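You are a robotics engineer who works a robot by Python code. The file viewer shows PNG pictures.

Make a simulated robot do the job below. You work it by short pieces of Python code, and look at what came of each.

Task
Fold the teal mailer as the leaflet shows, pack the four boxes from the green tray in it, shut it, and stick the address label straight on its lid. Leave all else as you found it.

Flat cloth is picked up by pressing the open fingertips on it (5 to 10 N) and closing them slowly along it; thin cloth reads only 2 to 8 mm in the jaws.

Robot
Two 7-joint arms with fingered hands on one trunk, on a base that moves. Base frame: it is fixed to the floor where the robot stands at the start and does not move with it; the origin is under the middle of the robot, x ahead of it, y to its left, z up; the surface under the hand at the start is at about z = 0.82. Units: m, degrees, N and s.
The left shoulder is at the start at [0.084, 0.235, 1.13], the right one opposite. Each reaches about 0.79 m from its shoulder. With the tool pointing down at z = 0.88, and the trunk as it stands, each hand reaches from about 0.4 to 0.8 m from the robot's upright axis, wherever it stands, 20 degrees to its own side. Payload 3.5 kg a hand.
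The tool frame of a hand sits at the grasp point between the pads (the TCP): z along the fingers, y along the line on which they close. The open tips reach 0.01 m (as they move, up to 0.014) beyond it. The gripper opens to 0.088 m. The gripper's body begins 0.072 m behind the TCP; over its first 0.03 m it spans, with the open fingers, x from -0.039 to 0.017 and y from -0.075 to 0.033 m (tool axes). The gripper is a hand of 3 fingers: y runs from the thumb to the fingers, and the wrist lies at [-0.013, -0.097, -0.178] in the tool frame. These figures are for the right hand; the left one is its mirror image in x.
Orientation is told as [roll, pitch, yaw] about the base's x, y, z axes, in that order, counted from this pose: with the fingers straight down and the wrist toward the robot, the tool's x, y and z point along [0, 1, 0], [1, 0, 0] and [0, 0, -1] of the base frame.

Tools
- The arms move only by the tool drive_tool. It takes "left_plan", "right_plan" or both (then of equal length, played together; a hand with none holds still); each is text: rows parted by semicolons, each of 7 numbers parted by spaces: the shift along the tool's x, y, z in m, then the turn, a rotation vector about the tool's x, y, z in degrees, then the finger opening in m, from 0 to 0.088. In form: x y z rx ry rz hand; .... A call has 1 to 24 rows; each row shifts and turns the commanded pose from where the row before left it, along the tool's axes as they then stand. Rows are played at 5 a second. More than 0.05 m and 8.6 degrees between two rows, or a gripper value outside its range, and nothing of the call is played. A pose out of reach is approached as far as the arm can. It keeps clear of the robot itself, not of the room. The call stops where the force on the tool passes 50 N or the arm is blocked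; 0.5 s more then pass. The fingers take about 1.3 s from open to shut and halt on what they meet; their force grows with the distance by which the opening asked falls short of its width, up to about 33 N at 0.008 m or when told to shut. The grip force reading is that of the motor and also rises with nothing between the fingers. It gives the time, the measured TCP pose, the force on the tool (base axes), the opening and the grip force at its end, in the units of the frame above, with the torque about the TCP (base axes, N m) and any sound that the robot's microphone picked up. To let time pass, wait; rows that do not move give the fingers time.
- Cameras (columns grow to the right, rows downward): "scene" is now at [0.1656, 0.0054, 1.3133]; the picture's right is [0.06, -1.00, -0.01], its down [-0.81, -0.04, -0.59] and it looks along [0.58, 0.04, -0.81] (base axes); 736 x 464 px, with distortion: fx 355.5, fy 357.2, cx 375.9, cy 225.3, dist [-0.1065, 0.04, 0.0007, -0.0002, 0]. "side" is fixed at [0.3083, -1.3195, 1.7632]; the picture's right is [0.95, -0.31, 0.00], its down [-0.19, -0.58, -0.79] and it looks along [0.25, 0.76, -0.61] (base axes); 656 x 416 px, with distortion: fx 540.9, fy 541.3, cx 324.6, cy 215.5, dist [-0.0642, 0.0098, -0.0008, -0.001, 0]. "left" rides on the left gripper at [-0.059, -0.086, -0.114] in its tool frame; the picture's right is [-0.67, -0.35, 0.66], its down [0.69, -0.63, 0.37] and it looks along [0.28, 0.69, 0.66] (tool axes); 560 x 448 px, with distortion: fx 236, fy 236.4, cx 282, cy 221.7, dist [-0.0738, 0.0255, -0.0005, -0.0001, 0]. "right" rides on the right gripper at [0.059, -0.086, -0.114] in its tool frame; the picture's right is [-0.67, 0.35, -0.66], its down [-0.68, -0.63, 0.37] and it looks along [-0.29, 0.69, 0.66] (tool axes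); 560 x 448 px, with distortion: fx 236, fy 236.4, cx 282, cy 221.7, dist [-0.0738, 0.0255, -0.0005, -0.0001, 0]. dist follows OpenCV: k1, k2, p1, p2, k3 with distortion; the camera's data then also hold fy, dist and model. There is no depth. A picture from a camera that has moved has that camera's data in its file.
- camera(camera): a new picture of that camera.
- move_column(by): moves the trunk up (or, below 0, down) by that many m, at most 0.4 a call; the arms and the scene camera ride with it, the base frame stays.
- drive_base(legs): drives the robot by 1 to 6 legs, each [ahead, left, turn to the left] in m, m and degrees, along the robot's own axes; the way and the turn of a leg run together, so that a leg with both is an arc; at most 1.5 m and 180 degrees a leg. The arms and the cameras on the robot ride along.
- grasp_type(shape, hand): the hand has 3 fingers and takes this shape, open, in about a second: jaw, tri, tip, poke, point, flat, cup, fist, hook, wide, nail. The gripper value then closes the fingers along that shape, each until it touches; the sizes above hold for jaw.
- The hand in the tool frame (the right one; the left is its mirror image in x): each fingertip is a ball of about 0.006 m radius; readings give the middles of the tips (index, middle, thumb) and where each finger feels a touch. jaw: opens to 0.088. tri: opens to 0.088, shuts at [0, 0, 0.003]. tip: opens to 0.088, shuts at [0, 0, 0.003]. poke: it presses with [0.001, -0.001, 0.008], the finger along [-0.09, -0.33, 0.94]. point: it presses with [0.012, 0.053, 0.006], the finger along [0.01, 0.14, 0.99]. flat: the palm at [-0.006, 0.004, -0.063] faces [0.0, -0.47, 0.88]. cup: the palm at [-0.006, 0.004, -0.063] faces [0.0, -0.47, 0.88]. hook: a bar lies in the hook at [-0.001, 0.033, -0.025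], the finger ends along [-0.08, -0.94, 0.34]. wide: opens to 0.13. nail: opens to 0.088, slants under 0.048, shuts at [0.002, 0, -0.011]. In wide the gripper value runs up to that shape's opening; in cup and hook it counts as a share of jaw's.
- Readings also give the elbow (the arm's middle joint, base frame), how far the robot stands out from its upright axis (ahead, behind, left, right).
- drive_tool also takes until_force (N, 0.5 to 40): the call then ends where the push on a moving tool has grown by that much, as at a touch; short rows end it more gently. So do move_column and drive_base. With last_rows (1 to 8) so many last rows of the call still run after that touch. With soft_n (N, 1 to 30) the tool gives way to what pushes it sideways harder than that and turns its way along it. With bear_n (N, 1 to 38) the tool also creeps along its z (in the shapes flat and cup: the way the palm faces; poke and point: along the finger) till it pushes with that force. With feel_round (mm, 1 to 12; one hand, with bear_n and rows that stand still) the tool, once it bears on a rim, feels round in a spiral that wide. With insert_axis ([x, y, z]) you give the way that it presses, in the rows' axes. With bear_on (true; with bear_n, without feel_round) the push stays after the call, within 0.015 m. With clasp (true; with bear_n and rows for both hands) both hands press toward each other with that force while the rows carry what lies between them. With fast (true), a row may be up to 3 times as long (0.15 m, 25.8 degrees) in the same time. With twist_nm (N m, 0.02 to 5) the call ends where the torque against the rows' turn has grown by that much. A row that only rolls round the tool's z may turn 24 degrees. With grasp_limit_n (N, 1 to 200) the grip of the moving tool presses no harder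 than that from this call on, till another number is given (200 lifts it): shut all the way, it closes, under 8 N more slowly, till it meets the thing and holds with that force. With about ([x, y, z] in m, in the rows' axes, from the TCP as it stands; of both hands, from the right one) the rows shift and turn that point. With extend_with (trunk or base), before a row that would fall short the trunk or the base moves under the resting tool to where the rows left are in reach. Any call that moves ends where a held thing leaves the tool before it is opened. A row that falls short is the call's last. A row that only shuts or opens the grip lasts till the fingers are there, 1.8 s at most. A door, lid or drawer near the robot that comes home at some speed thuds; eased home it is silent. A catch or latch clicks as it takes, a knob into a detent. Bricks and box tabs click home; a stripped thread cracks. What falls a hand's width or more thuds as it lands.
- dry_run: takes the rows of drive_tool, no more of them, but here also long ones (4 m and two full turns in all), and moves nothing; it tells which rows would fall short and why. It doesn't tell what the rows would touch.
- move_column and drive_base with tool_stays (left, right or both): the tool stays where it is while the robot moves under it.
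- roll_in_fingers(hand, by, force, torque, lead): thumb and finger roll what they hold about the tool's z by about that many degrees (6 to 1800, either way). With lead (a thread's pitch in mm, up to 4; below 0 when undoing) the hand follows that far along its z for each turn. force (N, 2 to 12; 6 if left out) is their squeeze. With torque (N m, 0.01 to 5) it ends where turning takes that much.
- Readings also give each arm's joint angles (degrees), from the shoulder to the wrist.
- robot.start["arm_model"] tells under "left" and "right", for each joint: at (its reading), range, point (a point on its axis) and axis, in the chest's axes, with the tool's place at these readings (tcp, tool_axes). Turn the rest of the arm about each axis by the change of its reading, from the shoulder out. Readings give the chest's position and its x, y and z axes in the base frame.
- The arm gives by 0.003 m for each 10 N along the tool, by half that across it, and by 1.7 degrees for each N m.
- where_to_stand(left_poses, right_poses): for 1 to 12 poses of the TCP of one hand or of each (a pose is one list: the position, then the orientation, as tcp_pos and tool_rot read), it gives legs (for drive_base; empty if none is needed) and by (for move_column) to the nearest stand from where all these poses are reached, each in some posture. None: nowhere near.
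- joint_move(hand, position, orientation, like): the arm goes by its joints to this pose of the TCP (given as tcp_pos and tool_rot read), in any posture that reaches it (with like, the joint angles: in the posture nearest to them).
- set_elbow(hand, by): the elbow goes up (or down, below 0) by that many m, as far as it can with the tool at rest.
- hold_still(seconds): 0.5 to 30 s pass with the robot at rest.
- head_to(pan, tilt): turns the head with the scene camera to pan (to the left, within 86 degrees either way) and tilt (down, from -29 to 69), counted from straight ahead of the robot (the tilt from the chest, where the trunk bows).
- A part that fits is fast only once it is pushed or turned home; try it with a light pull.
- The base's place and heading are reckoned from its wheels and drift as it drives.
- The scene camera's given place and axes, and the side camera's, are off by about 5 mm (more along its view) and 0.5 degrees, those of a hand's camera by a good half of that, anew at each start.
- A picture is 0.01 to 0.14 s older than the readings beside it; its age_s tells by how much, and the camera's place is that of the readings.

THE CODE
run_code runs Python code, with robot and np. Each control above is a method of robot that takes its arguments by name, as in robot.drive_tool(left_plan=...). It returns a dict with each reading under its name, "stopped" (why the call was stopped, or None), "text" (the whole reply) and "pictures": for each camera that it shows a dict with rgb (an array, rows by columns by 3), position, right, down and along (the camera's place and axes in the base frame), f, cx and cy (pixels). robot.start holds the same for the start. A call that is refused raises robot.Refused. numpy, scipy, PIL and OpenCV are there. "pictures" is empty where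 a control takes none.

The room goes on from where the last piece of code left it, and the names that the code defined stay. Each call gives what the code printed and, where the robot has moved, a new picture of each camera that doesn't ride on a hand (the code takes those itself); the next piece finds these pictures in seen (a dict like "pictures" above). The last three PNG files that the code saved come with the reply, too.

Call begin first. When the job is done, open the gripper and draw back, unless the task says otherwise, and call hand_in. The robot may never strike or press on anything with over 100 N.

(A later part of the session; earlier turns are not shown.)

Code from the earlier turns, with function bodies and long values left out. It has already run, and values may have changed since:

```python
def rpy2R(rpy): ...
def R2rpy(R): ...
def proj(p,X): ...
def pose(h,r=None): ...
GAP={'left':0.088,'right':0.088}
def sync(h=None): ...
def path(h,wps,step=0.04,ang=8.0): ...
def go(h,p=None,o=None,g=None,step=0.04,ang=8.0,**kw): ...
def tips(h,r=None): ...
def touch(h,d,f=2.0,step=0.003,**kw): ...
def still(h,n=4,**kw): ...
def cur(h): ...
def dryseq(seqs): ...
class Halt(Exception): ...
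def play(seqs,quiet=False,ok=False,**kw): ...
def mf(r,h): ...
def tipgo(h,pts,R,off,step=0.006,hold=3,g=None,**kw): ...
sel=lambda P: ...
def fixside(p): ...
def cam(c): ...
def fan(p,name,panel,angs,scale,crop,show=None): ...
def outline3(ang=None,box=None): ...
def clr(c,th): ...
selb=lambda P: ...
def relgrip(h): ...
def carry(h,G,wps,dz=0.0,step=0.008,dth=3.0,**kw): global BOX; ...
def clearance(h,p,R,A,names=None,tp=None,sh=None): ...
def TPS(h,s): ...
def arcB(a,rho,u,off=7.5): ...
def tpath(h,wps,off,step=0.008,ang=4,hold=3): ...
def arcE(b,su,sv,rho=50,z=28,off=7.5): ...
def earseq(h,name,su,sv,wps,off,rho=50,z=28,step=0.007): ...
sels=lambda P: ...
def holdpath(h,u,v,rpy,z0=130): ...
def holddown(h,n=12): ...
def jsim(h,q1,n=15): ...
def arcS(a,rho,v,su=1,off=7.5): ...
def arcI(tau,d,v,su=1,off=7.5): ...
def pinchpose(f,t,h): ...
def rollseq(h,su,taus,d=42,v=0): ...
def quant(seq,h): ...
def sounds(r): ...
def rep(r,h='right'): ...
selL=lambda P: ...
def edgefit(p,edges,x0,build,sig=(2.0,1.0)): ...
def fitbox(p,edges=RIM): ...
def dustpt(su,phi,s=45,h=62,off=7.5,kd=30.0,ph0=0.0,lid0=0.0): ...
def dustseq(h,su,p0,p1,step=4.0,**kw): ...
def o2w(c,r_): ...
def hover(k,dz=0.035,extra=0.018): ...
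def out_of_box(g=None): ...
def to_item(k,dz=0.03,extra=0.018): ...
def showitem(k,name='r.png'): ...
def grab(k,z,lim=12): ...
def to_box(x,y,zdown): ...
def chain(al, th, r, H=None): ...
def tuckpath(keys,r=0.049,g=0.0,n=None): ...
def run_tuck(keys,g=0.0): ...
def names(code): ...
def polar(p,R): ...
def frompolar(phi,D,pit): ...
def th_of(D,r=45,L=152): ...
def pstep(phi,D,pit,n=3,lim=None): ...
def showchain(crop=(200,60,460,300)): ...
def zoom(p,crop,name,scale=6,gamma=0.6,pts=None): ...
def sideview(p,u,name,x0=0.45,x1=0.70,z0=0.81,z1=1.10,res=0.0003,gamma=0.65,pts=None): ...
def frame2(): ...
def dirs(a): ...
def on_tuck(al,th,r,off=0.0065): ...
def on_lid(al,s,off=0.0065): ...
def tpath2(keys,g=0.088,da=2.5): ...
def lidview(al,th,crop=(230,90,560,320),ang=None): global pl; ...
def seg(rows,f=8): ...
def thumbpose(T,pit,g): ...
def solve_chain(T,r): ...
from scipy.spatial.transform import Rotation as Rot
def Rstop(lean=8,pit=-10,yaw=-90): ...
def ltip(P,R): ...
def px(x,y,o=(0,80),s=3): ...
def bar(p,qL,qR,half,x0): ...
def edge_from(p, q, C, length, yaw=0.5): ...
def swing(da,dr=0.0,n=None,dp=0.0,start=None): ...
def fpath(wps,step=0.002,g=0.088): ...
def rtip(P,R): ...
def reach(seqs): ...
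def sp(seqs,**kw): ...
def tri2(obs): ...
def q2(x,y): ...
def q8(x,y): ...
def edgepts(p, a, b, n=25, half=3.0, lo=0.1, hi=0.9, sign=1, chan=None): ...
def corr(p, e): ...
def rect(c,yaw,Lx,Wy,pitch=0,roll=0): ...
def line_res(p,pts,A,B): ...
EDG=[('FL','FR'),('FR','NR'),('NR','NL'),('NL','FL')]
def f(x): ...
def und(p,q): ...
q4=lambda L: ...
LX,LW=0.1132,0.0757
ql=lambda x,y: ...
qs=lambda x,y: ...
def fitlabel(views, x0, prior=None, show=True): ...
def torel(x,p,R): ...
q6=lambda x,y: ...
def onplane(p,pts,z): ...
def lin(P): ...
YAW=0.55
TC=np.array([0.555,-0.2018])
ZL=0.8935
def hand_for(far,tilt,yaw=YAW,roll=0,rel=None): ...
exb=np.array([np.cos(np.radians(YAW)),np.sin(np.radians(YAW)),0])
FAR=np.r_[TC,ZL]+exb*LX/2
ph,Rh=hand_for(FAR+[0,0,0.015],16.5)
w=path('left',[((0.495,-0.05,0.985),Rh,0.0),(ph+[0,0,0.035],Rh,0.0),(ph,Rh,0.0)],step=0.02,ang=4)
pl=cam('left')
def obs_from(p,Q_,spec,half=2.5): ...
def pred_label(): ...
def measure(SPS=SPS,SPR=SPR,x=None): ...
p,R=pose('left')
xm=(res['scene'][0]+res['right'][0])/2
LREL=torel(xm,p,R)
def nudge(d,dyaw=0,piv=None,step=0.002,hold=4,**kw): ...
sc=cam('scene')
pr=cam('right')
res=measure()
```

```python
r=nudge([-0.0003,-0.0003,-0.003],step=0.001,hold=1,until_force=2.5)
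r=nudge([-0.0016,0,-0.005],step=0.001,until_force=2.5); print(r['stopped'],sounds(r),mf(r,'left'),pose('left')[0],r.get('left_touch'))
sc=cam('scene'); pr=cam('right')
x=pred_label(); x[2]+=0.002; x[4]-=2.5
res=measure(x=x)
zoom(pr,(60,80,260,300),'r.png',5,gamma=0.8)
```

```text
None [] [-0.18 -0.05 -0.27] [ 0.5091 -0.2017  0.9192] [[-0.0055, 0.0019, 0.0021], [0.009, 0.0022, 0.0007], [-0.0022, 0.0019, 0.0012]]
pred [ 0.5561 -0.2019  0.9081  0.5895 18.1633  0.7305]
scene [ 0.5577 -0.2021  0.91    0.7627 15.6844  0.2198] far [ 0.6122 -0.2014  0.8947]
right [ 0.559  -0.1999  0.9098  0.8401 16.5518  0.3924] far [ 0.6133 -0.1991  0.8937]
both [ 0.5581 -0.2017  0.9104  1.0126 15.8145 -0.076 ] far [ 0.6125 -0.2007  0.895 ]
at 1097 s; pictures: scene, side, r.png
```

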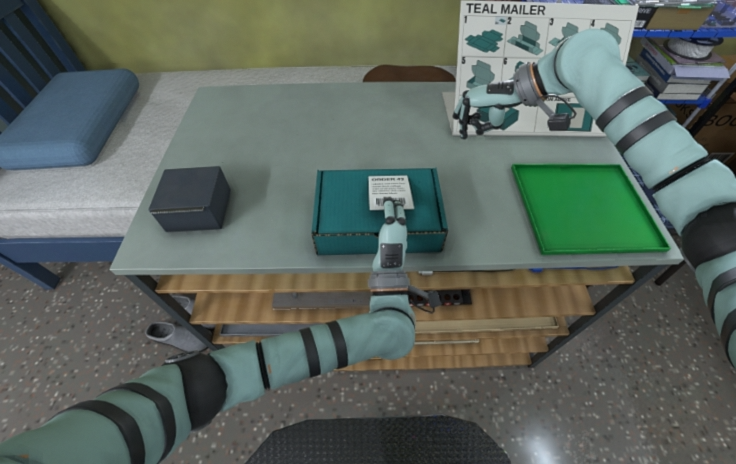

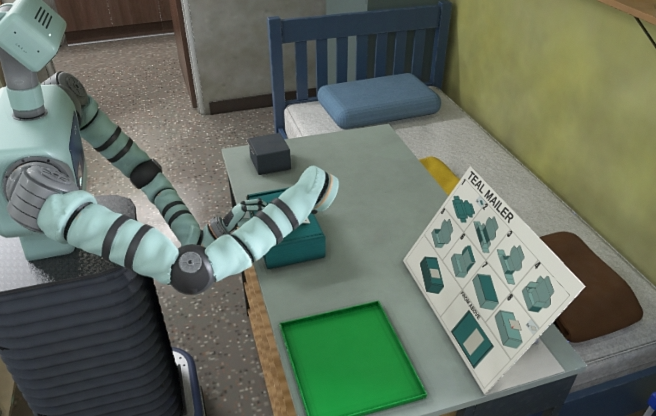

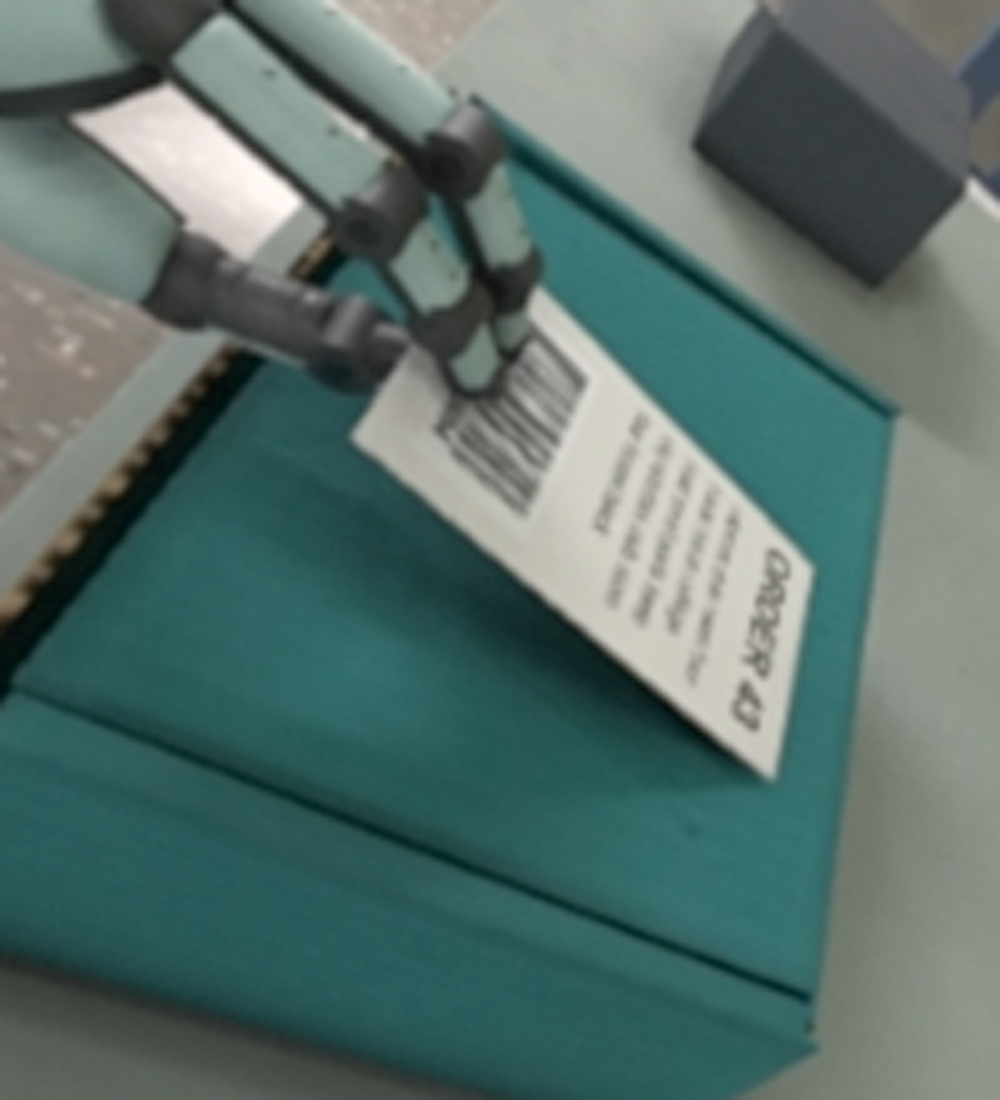

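```python
g=GAP['right']; Rr=rpy2R([5,-19,70]); print(Rr@np.array([-0.09,-0.33,0.94]))
w2=path('right',[(rtip((0.607,-0.24,0.96),Rr),Rr,g),(rtip((0.6065,-0.2013,0.93),Rr),Rr,g),(rtip((0.6065,-0.2013,0.912),Rr),Rr,g)],step=0.015)
ok,t=reach({'right':w2+[(rtip((0.6065,-0.2013,0.895),Rr),Rr,g)]}); print(t)
if ok:
    r=play({'right':w2+[w2[-1]]*2})
    print(tips('right')[0], r['right_fingertips'][0])
    pr=cam('right'); zoom(pr,(60,60,380,380),'r.png',3,gamma=0.8,pts=[tips('right')[0],tips('right')[0]*[1,1,0]+[0,0,0.895]])
    sc=cam('scene'); zoom(sc,(340,140,450,240),'s.png',8,gamma=0.8,pts=[tips('right')[0],tips('right')[0]*[1,1,0]+[0,0,0.895]])
```

```text
[ 0.0057 -0.007  -1.0003]
every row is in reach

t=1100.3 stopped=None
 R p=[0.6089, -0.2027, 0.9134] rot=[5.1, -18.7, 70.0] F=[0.3, 0.4, -0.6] T=[-0.02, 0.04, 0.01] gap=0.0001 gf=0.0
  >> left_mean force: [0.34, 0.13, -0.46]
  >> left_touch: [[-0.0051, 0.0024, 0.0023], [0.0087, 0.0019, 0.0012], [-0.0018, 0.0022, 0.0016]]
  >> right_mean force: [0.44, -0.02, -0.66]
  >> right joints allow a turn about the tool's z of: [160.0, -20.0]
[ 0.6077 -0.2003  0.9114] [0.0017, 0.0011, 0.0026]
at 1100 s; pictures: scene, side, r.png, s.png
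```

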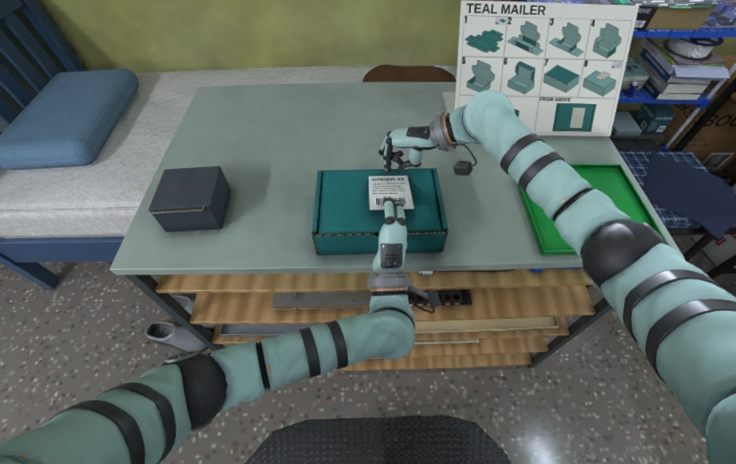

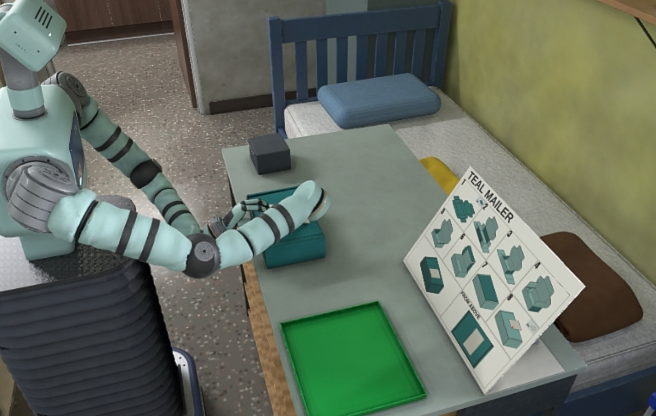

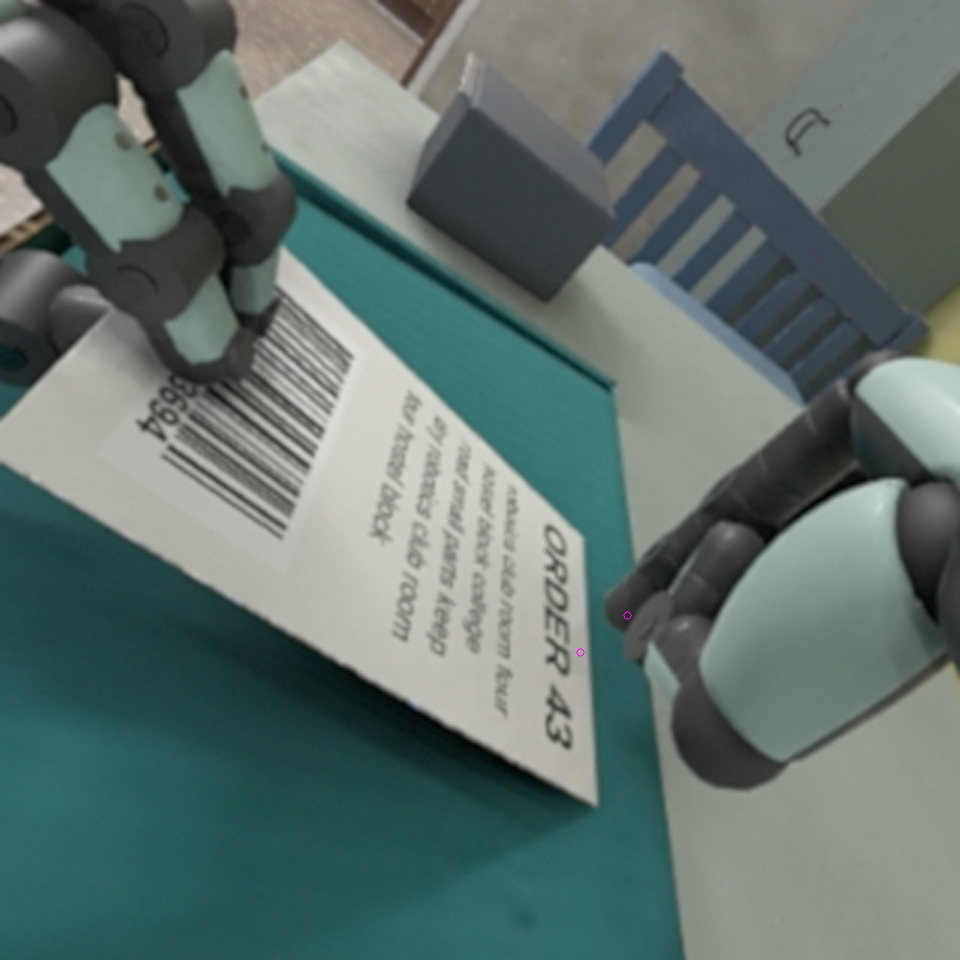

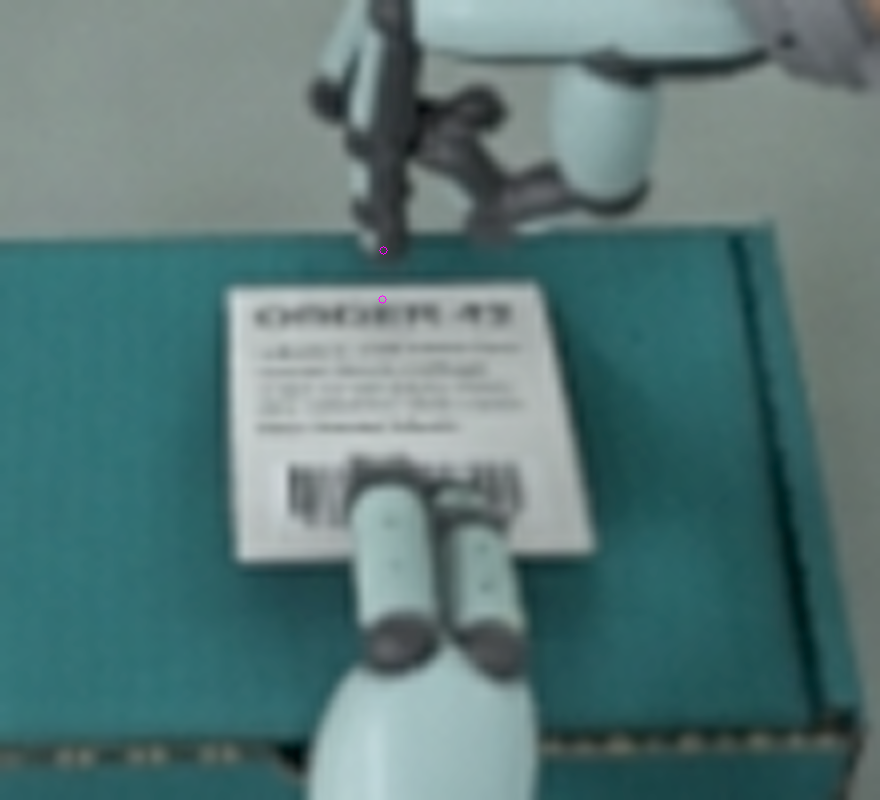

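```python
go('right',p=cur('right')[0]+[-0.004,-0.001,-0.004],step=0.003,quiet=True)
r=touch('right',[0,0,-0.010],f=1.2,step=0.001)
p,R=cur('right')
r=play({'right':[(p,R,g)]*6},ok=True,bear_n=2.0,bear_on=True); sync('right')
print(tips('right')[0], sounds(r), mf(r,'left'))
pr=cam('right'); zoom(pr,(40,40,380,380),'r.png',3,gamma=0.8)
sc=cam('scene'); zoom(sc,(340,140,450,240),'s.png',8,gamma=0.8)
```

```text
t=1103.1 stopped=stopped in row 8 (right hand): the force on the tool changed by as much as was asked; the commanded pose now lies on the row's line, as far along as the tool got
 R p=[0.6054, -0.2033, 0.904] rot=[5.1, -18.7, 70.0] F=[0.2, 0.0, 0.3] T=[0.0, 0.02, 0.01] gap=0.0001 gf=0.0
  >> left_touch: [[-0.0046, 0.0014, 0.0017], [0.009, 0.002, 0.0002], [-0.001, 0.0026, 0.0015]]
  >> right_touch: [[0.0024, 0.0013, 0.0079], -, -]
  >> right joints allow a turn about the tool's z of: [160.0, -20.0]
  >> stopped in row 8 (right hand): the force on the tool changed by as much as was asked; the commanded pose now lies on the row's line, as far along as the tool got
t=1104.7 stopped=None
 R p=[0.6057, -0.2032, 0.9038] rot=[5.1, -18.7, 70.0] F=[0.5, 0.2, 1.5] T=[0.05, -0.01, -0.01] gap=0.0001 gf=0.0
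  >> left_mean force: [-0.41, -0.39, 0.29]
  >> left_touch: [[-0.0049, 0.0018, 0.0026], [0.0092, 0.0024, 0.002], [-0.0012, 0.0007, 0.0002]]
  >> right_mean force: [0.77, 0.21, 1.74]
  >> right_still pressing with: 2
  >> right_touch: [[0.0036, -0.0007, 0.0067], -, -]
  >> right joints allow a turn about the tool's z of: [160.0, -20.0]
[ 0.604  -0.2028  0.9024] [] [-0.41 -0.39  0.29]
at 1105 s; pictures: scene, side, r.png, s.png
```

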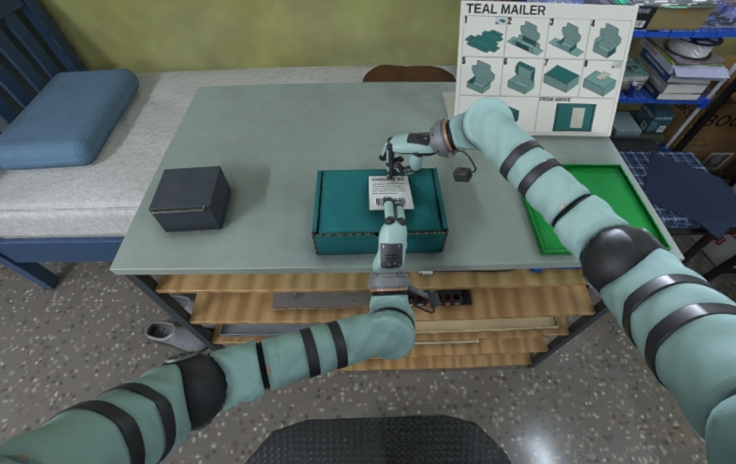

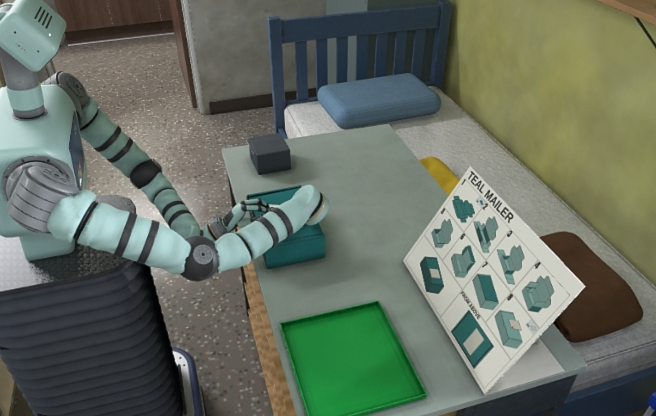

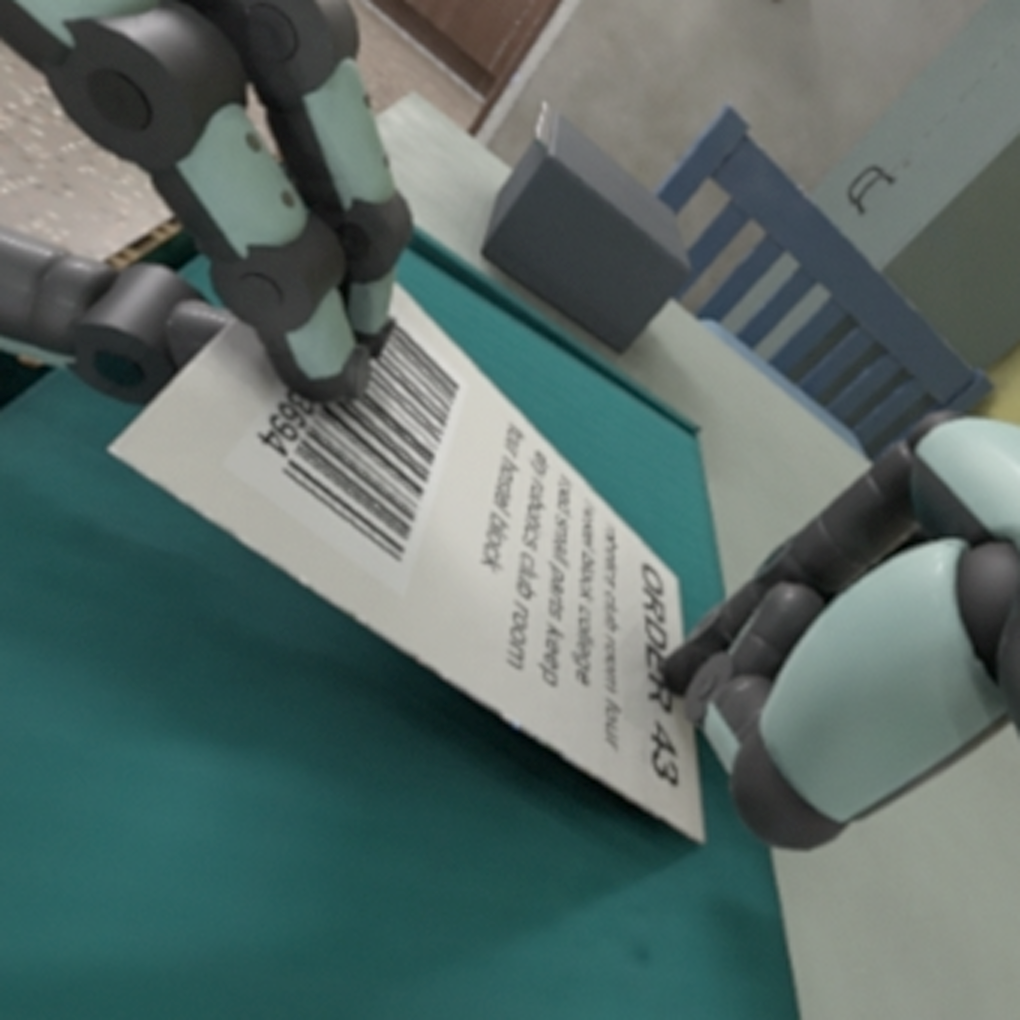

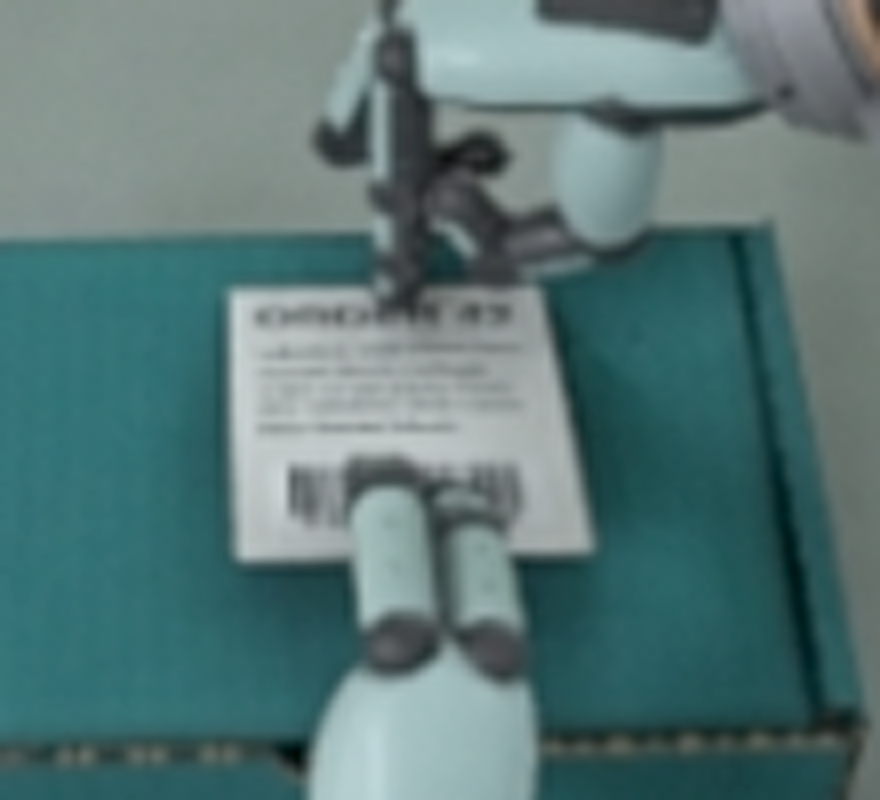

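```python
p,R=cur('left')
r=play({'left':[(p,R,0.006),(p,R,0.010)]+[(p,R,0.010)]*6},ok=True)
print(r['left_fingertips'], tips('left'), tips('right')[0], sounds(r))
pr=cam('right'); zoom(pr,(20,40,380,380),'r.png',3,gamma=0.8)
sc=cam('scene'); zoom(sc,(340,140,450,240),'s.png',8,gamma=0.8)
```

```text
t=1106.9 stopped=None
 L p=[0.509, -0.2014, 0.9192] rot=[0.3, -78.6, 0.4] F=[0.3, -0.6, -1.0] T=[0.05, -0.01, 0.01] gap=0.0075 gf=0.0
  >> left_mean force: [-0.33, -0.03, -0.17]
  >> right_mean force: [0.32, -0.24, 1.72]
  >> right_still pressing with: 2
  >> right_touch: [[0.0031, 0.0031, 0.0085], -, -]
  >> left joints allow a turn about the tool's z of: [120.0, -50.0]
[[-0.0053, 0.0069, 0.0019], [0.009, 0.0091, 0.0014], [-0.0004, -0.0061, 0.0018]] [[ 0.5123 -0.2067  0.9256]
 [ 0.5121 -0.1924  0.9279]
 [ 0.5096 -0.2018  0.9129]] [ 0.6041 -0.1998  0.9018] []
at 1107 s; pictures: scene, side, r.png, s.png
```

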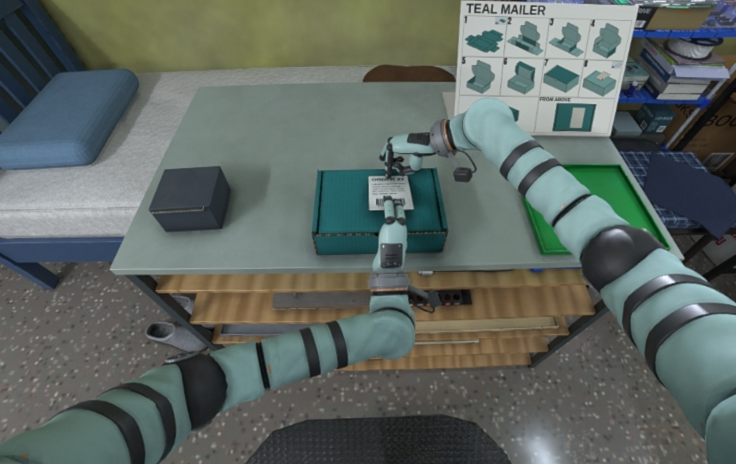

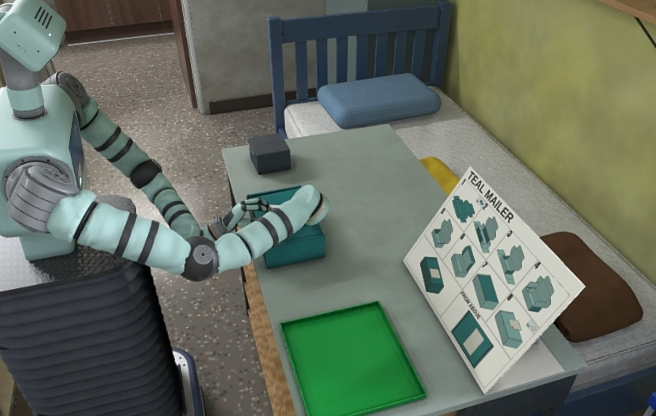

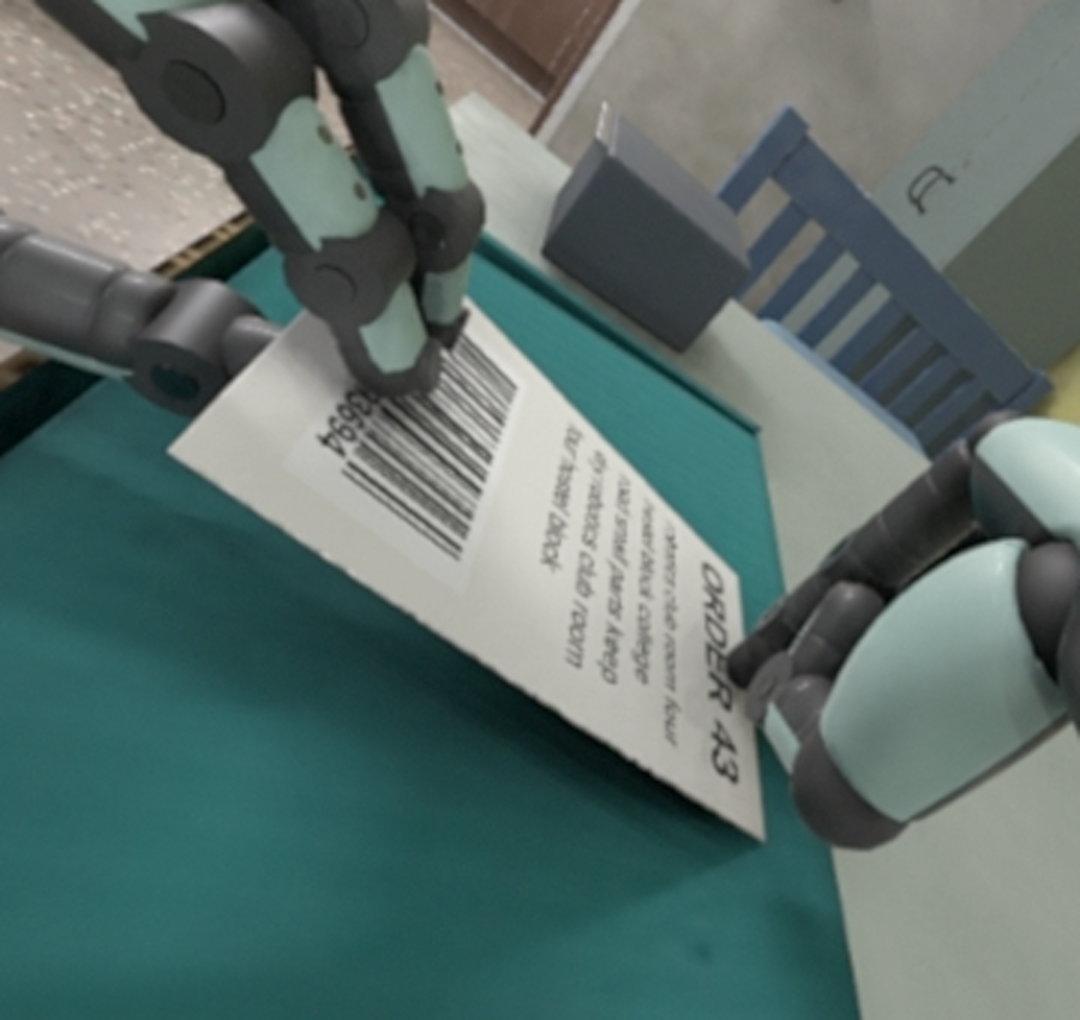

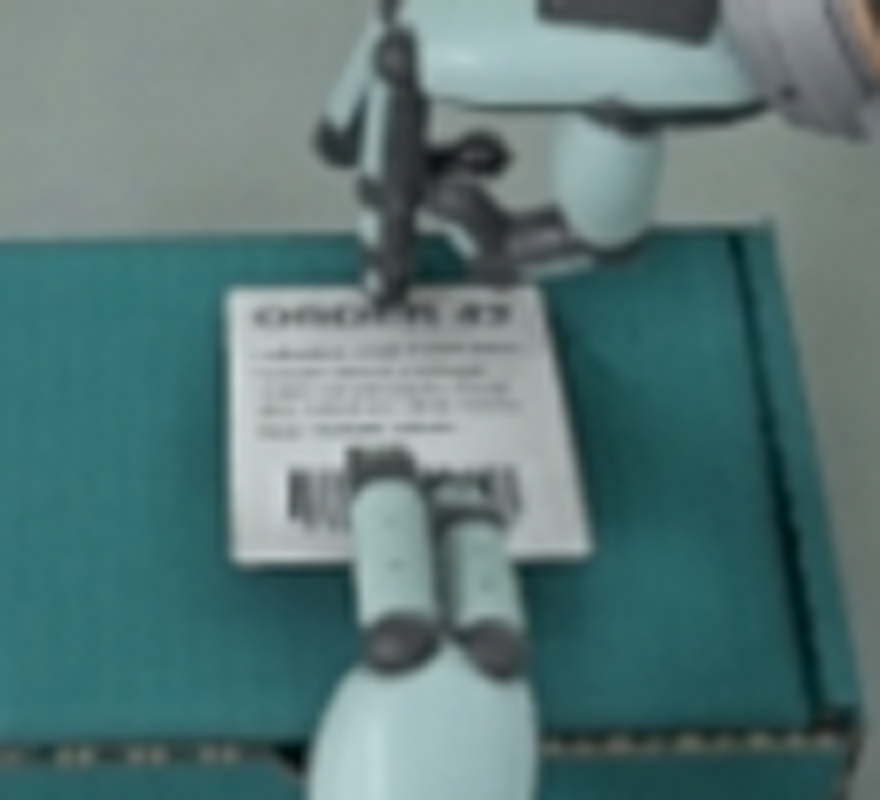

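```python
p,R=cur('left')
rows=path('left',[(p+[-0.007,0,-0.0005],R,0.010)],step=0.001)
r=play({'left':rows},ok=True,until_force=2.0)
sc=cam('scene'); zoom(sc,(340,140,450,240),'s0.png',6,gamma=0.8)
if not r['stopped']:
    rows=path('left',[(p+[-0.026,0,-0.001],R,0.010)],step=0.001)
    r=play({'left':rows+[rows[-1]]*4},ok=True,until_force=2.0)
print(tips('left')[2], tips('right')[0], sounds(r))
pr=cam('right'); zoom(pr,(0,40,380,380),'r.png',3,gamma=0.8)
sc=cam('scene'); zoom(sc,(300,140,460,270),'s.png',7,gamma=0.8)
```

```text
t=1109.0 stopped=None
 L p=[0.5026, -0.2015, 0.9206] rot=[0.2, -78.6, 0.5] F=[0.4, -0.4, -0.8] T=[0.01, -0.01, -0.02] gap=0.0075 gf=0.0
  >> right_still pressing with: 2
  >> right_touch: [[0.003, -0.0025, 0.0071], -, -]
  >> left joints allow a turn about the tool's z of: [120.0, -50.0]
t=1114.0 stopped=None
 L p=[0.4833, -0.2006, 0.9211] rot=[0.2, -78.6, 0.5] F=[0.3, -0.1, 0.4] T=[0.05, 0.0, 0.02] gap=0.0088 gf=0.0
  >> left_mean force: [-0.26, -0.13, -0.33]
  >> right_mean force: [0.16, 0.69, 2.25]
  >> right_still pressing with: 2
  >> right_touch: [[0.0, 0.0022, 0.0086], -, -]
  >> left joints allow a turn about the tool's z of: [120.0, -50.0]
[ 0.4838 -0.2009  0.9094] [ 0.6044 -0.2003  0.8987] []
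at 1114 s; pictures: scene, side, s0.png, r.png, s.png
```

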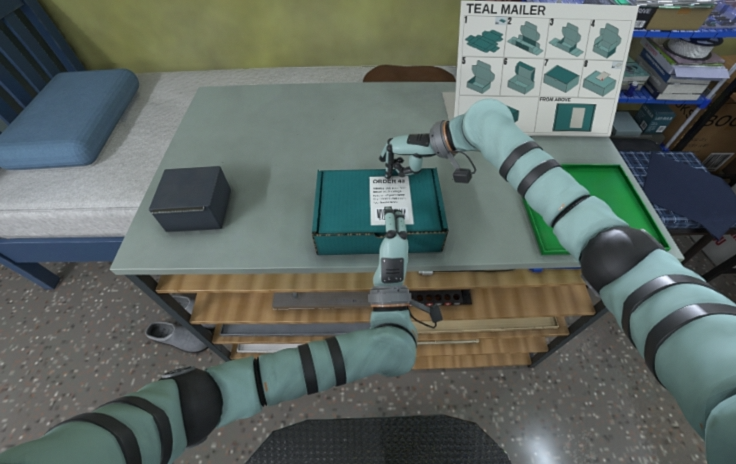

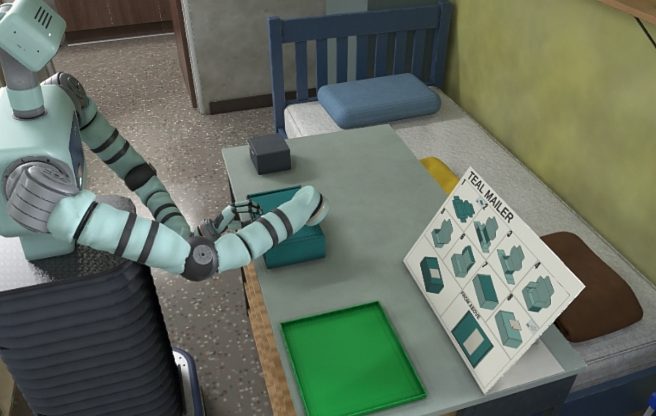

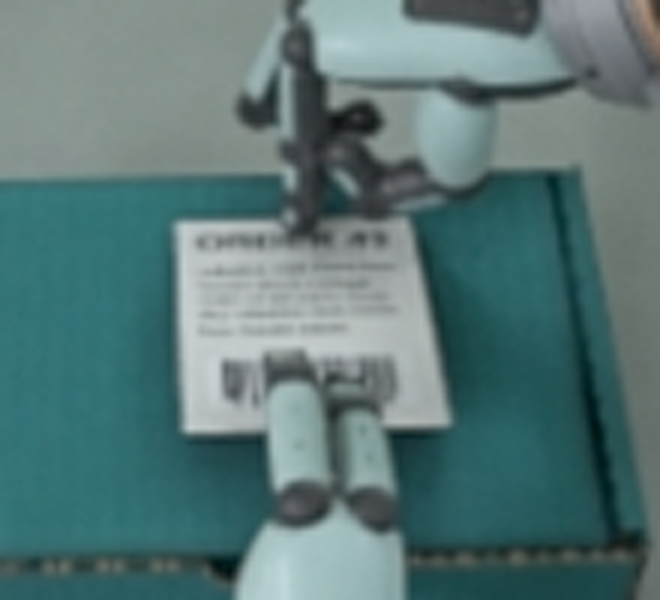

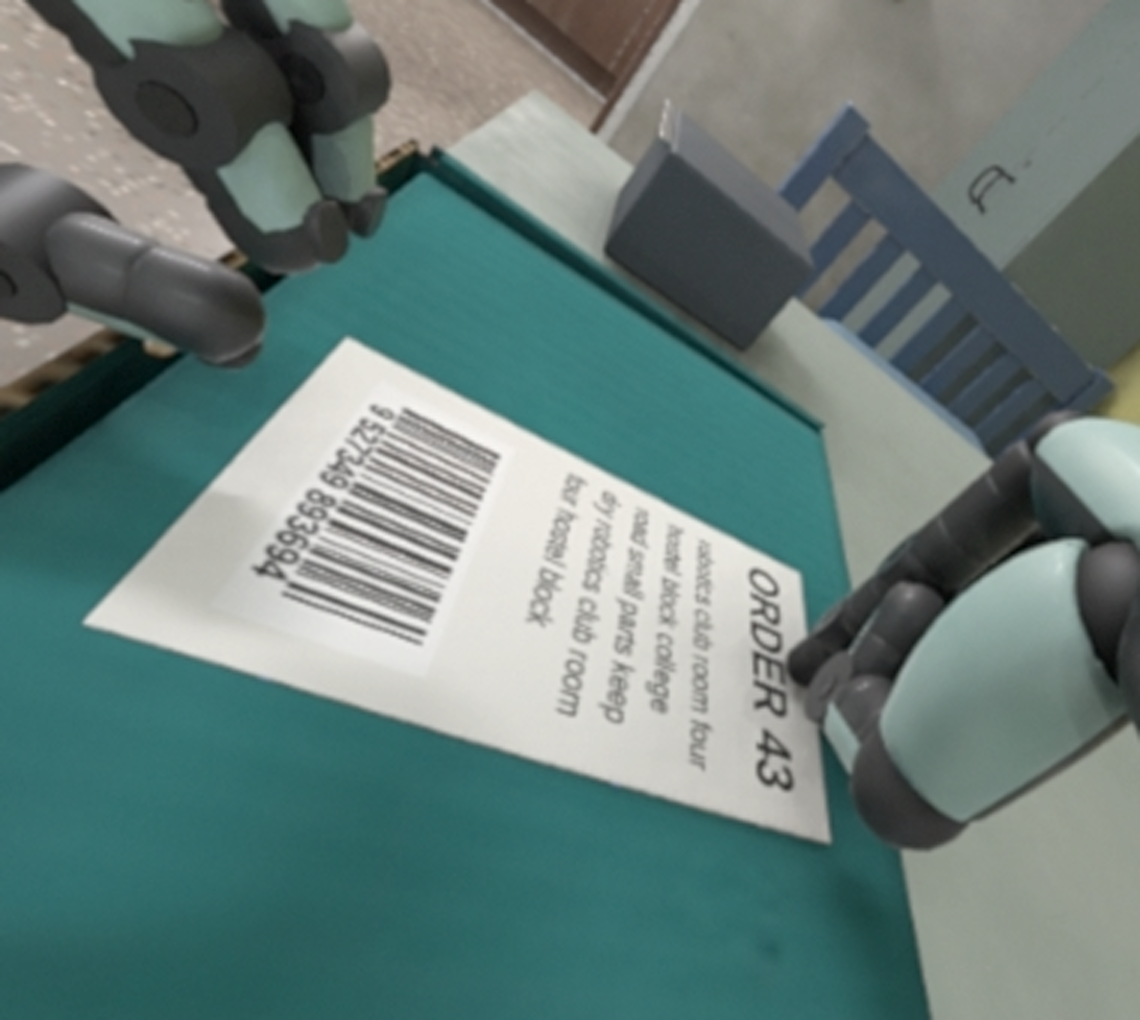

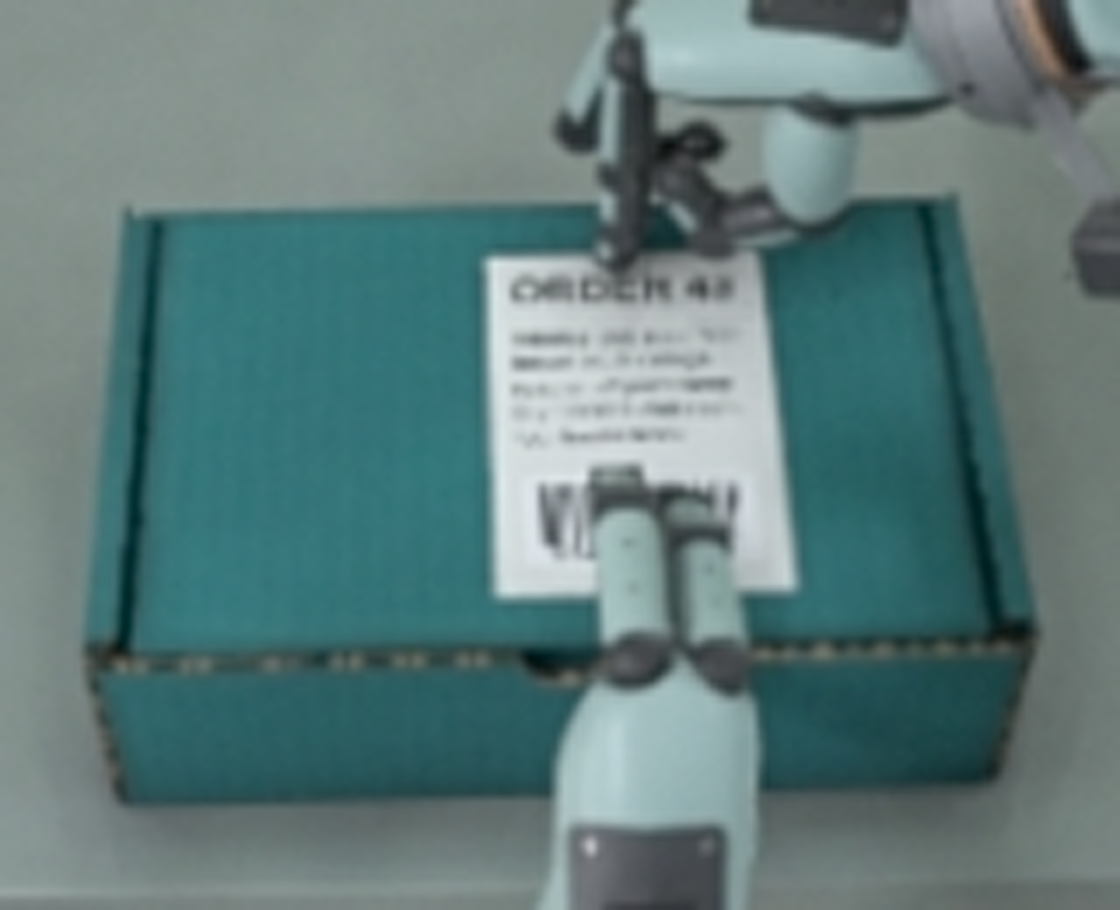

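```python
p,R=cur('left')
sp({'left':path('left',[(p+[-0.02,0,0.03],R,0.02),((0.45,-0.02,0.98),(0,-70,0),0.03)],step=0.025)},quiet=True)
p,R=cur('right')
r=play({'right':[(p,R,g)]*10},ok=True,bear_n=6.0); sync('right'); print(sounds(r), tips('right')[0])
p,R=cur('right')
play({'right':path('right',[(p+[0,0,0.012],R,g)],step=0.003)+path('right',[(p+[0,0,0.012],R,g),(p+[0.0,-0.07,0.07],R,g)],step=0.025)[1:]},quiet=True)
sc=cam('scene'); zoom(sc,(300,140,460,270),'s.png',7,gamma=0.8)
def lidframe():
    L={nm:onplane(sc,edgepts(sc,q6(*a),q6(*b),half=2.5,sign=0),z) for nm,a,b,z in [('back',(380,242),(1030,228),0.893),('left',(347,243),(313,610),0.893),('right',(1060,230),(1128,592),0.893),('frontbot',(350,748),(1085,730),0.8205)]}
    for k in L: print(k,lin(L[k]))
def labelplace():
    Q_=rect([0.555,-0.2018,0.892],0.6,LX,LW,-1.3,0)
    for (a,b),z in zip(EDG,[0.893,0.892,0.8905,0.892]):
        print('label',a,b,lin(onplane(sc,edgepts(sc,np.ravel(proj(sc,Q_[a])),np.ravel(proj(sc,Q_[b])),half=3,sign=0,chan=lambda im:im[...,0]),z)))
lidframe(); labelplace()
```

```text
t=1118.6 stopped=None
 R p=[0.6053, -0.2025, 0.9007] rot=[5.0, -18.8, 70.0] F=[-0.5, -1.0, 5.7] T=[0.02, -0.03, -0.01] gap=0.0001 gf=0.2
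  >> left_mean force: [0.11, -0.13, -0.12]
  >> right_mean force: [-0.09, -1.02, 5.32]
  >> right_touch: [[0.0, 0.0037, 0.0076], -, -]
  >> right joints allow a turn about the tool's z of: [160.0, -20.0]
[] [ 0.6051 -0.198   0.899 ]
back (array([ 0.6327, -0.1807,  0.893 ]), np.float64(0.61))
left (array([ 0.5531, -0.0632,  0.893 ]), np.float64(0.78))
right (array([ 0.5551, -0.3001,  0.893 ]), np.float64(0.67))
frontbot (array([ 0.4813, -0.1815,  0.8205]), np.float64(0.2))
label FL FR (array([ 0.6118, -0.2011,  0.893 ]), np.float64(1.38))
label FR NR (array([ 0.5533, -0.2412,  0.892 ]), np.float64(0.41))
label NR NL (array([ 0.4971, -0.2023,  0.8905]), np.float64(0.85))
label NL FL (array([ 0.5522, -0.1654,  0.892 ]), np.float64(0.86))
at 1121 s; pictures: scene, side, s.png
```

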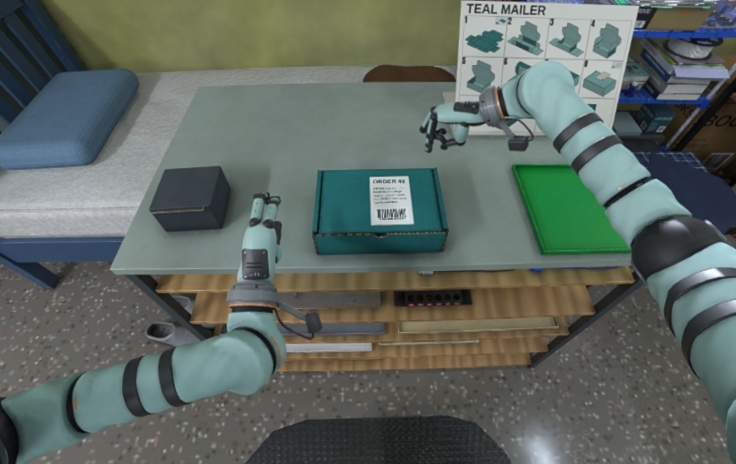

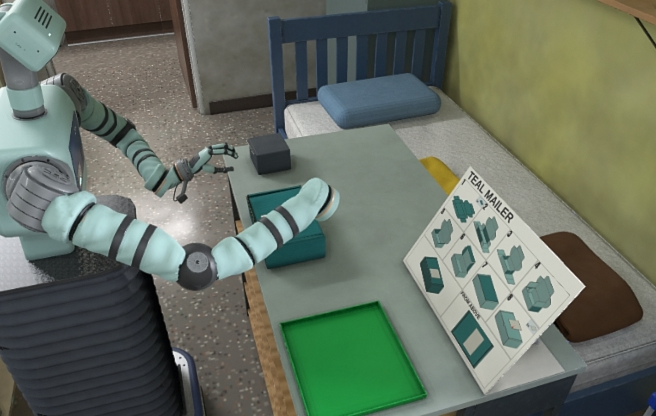

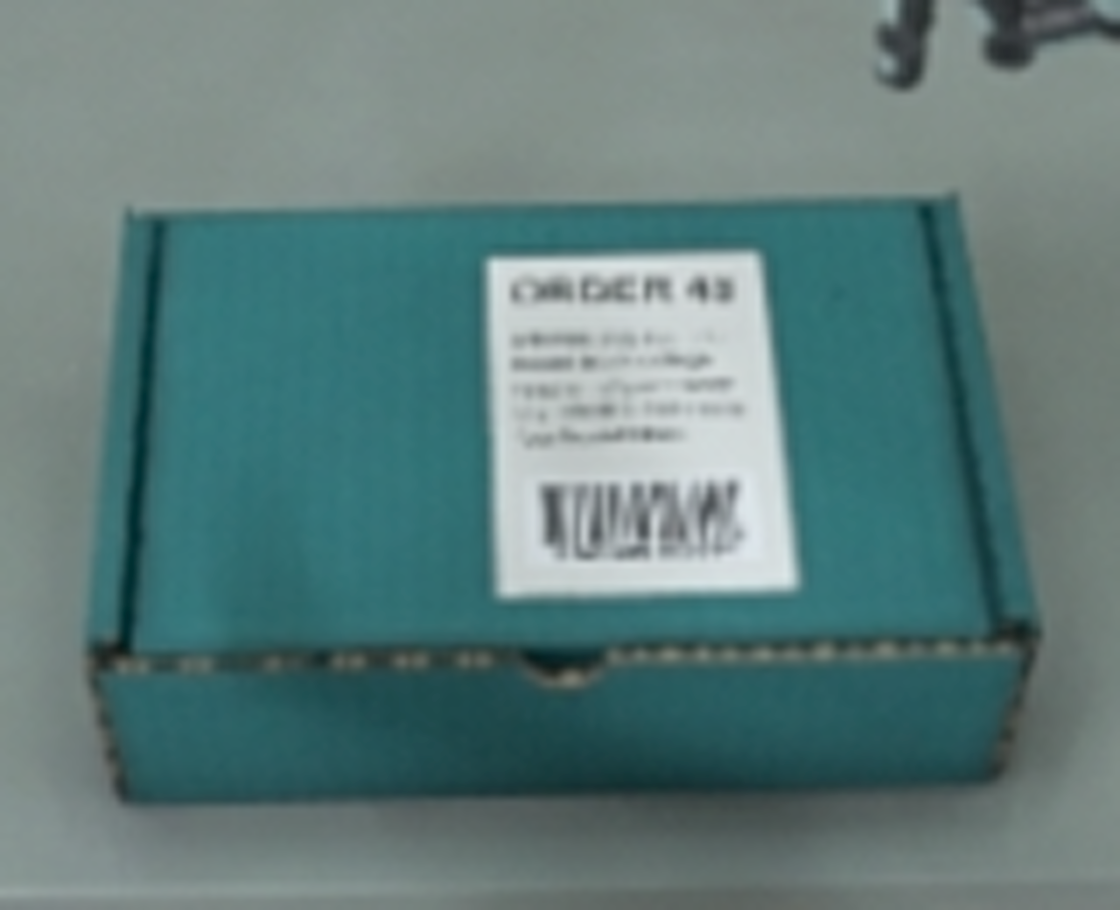

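```python
LCEN=np.array([0.5545,-0.2033]); eyb=np.array([-exb[1],exb[0],0])
def lidz(x): return 0.8935-(0.61-x)*0.028
def lp(a,b):
    P=np.r_[LCEN,0]+a/1000*exb+b/1000*eyb; P[2]=lidz(P[0])+0.006; return P
def dab(a,b,f=6.0):
    P=lp(a,b); p,R=cur('right')
    rows=path('right',[(rtip(P+[0,0,0.010],Rr),Rr,g),(rtip(P+[0,0,0.001],Rr),Rr,g)],step=0.02)
    sp({'right':rows},quiet=True)
    p,R=cur('right')
    r=play({'right':[(p,R,g)]*9},ok=True,quiet=True,bear_n=f); sync('right')
    print((a,b),np.round(tips('right')[0],4),np.round(r['right_ft_force'],1),sounds(r),r['stopped'])
    p,R=cur('right'); play({'right':path('right',[(p+[0,0,0.011],R,g)],step=0.006)},quiet=True)
for a,b in [(0,0),(22,0),(-22,0),(-46,0)]: dab(a,b)
sc=cam('scene'); zoom(sc,(300,140,460,270),'s.png',5,gamma=0.8)
```

```text
(0, 0) [ 0.556  -0.2024  0.8954] [0.8 0.7 5.8] [] None
(22, 0) [ 0.5773 -0.202   0.8985] [0.2 0.9 6.3] [] None
(-22, 0) [ 0.5327 -0.202   0.8972] [-1.1 -0.2  9. ] [] None
(-46, 0) [ 0.5084 -0.2038  0.8949] [-1.   0.4  5.2] [] None
at 1139 s; pictures: scene, side, s.png
```

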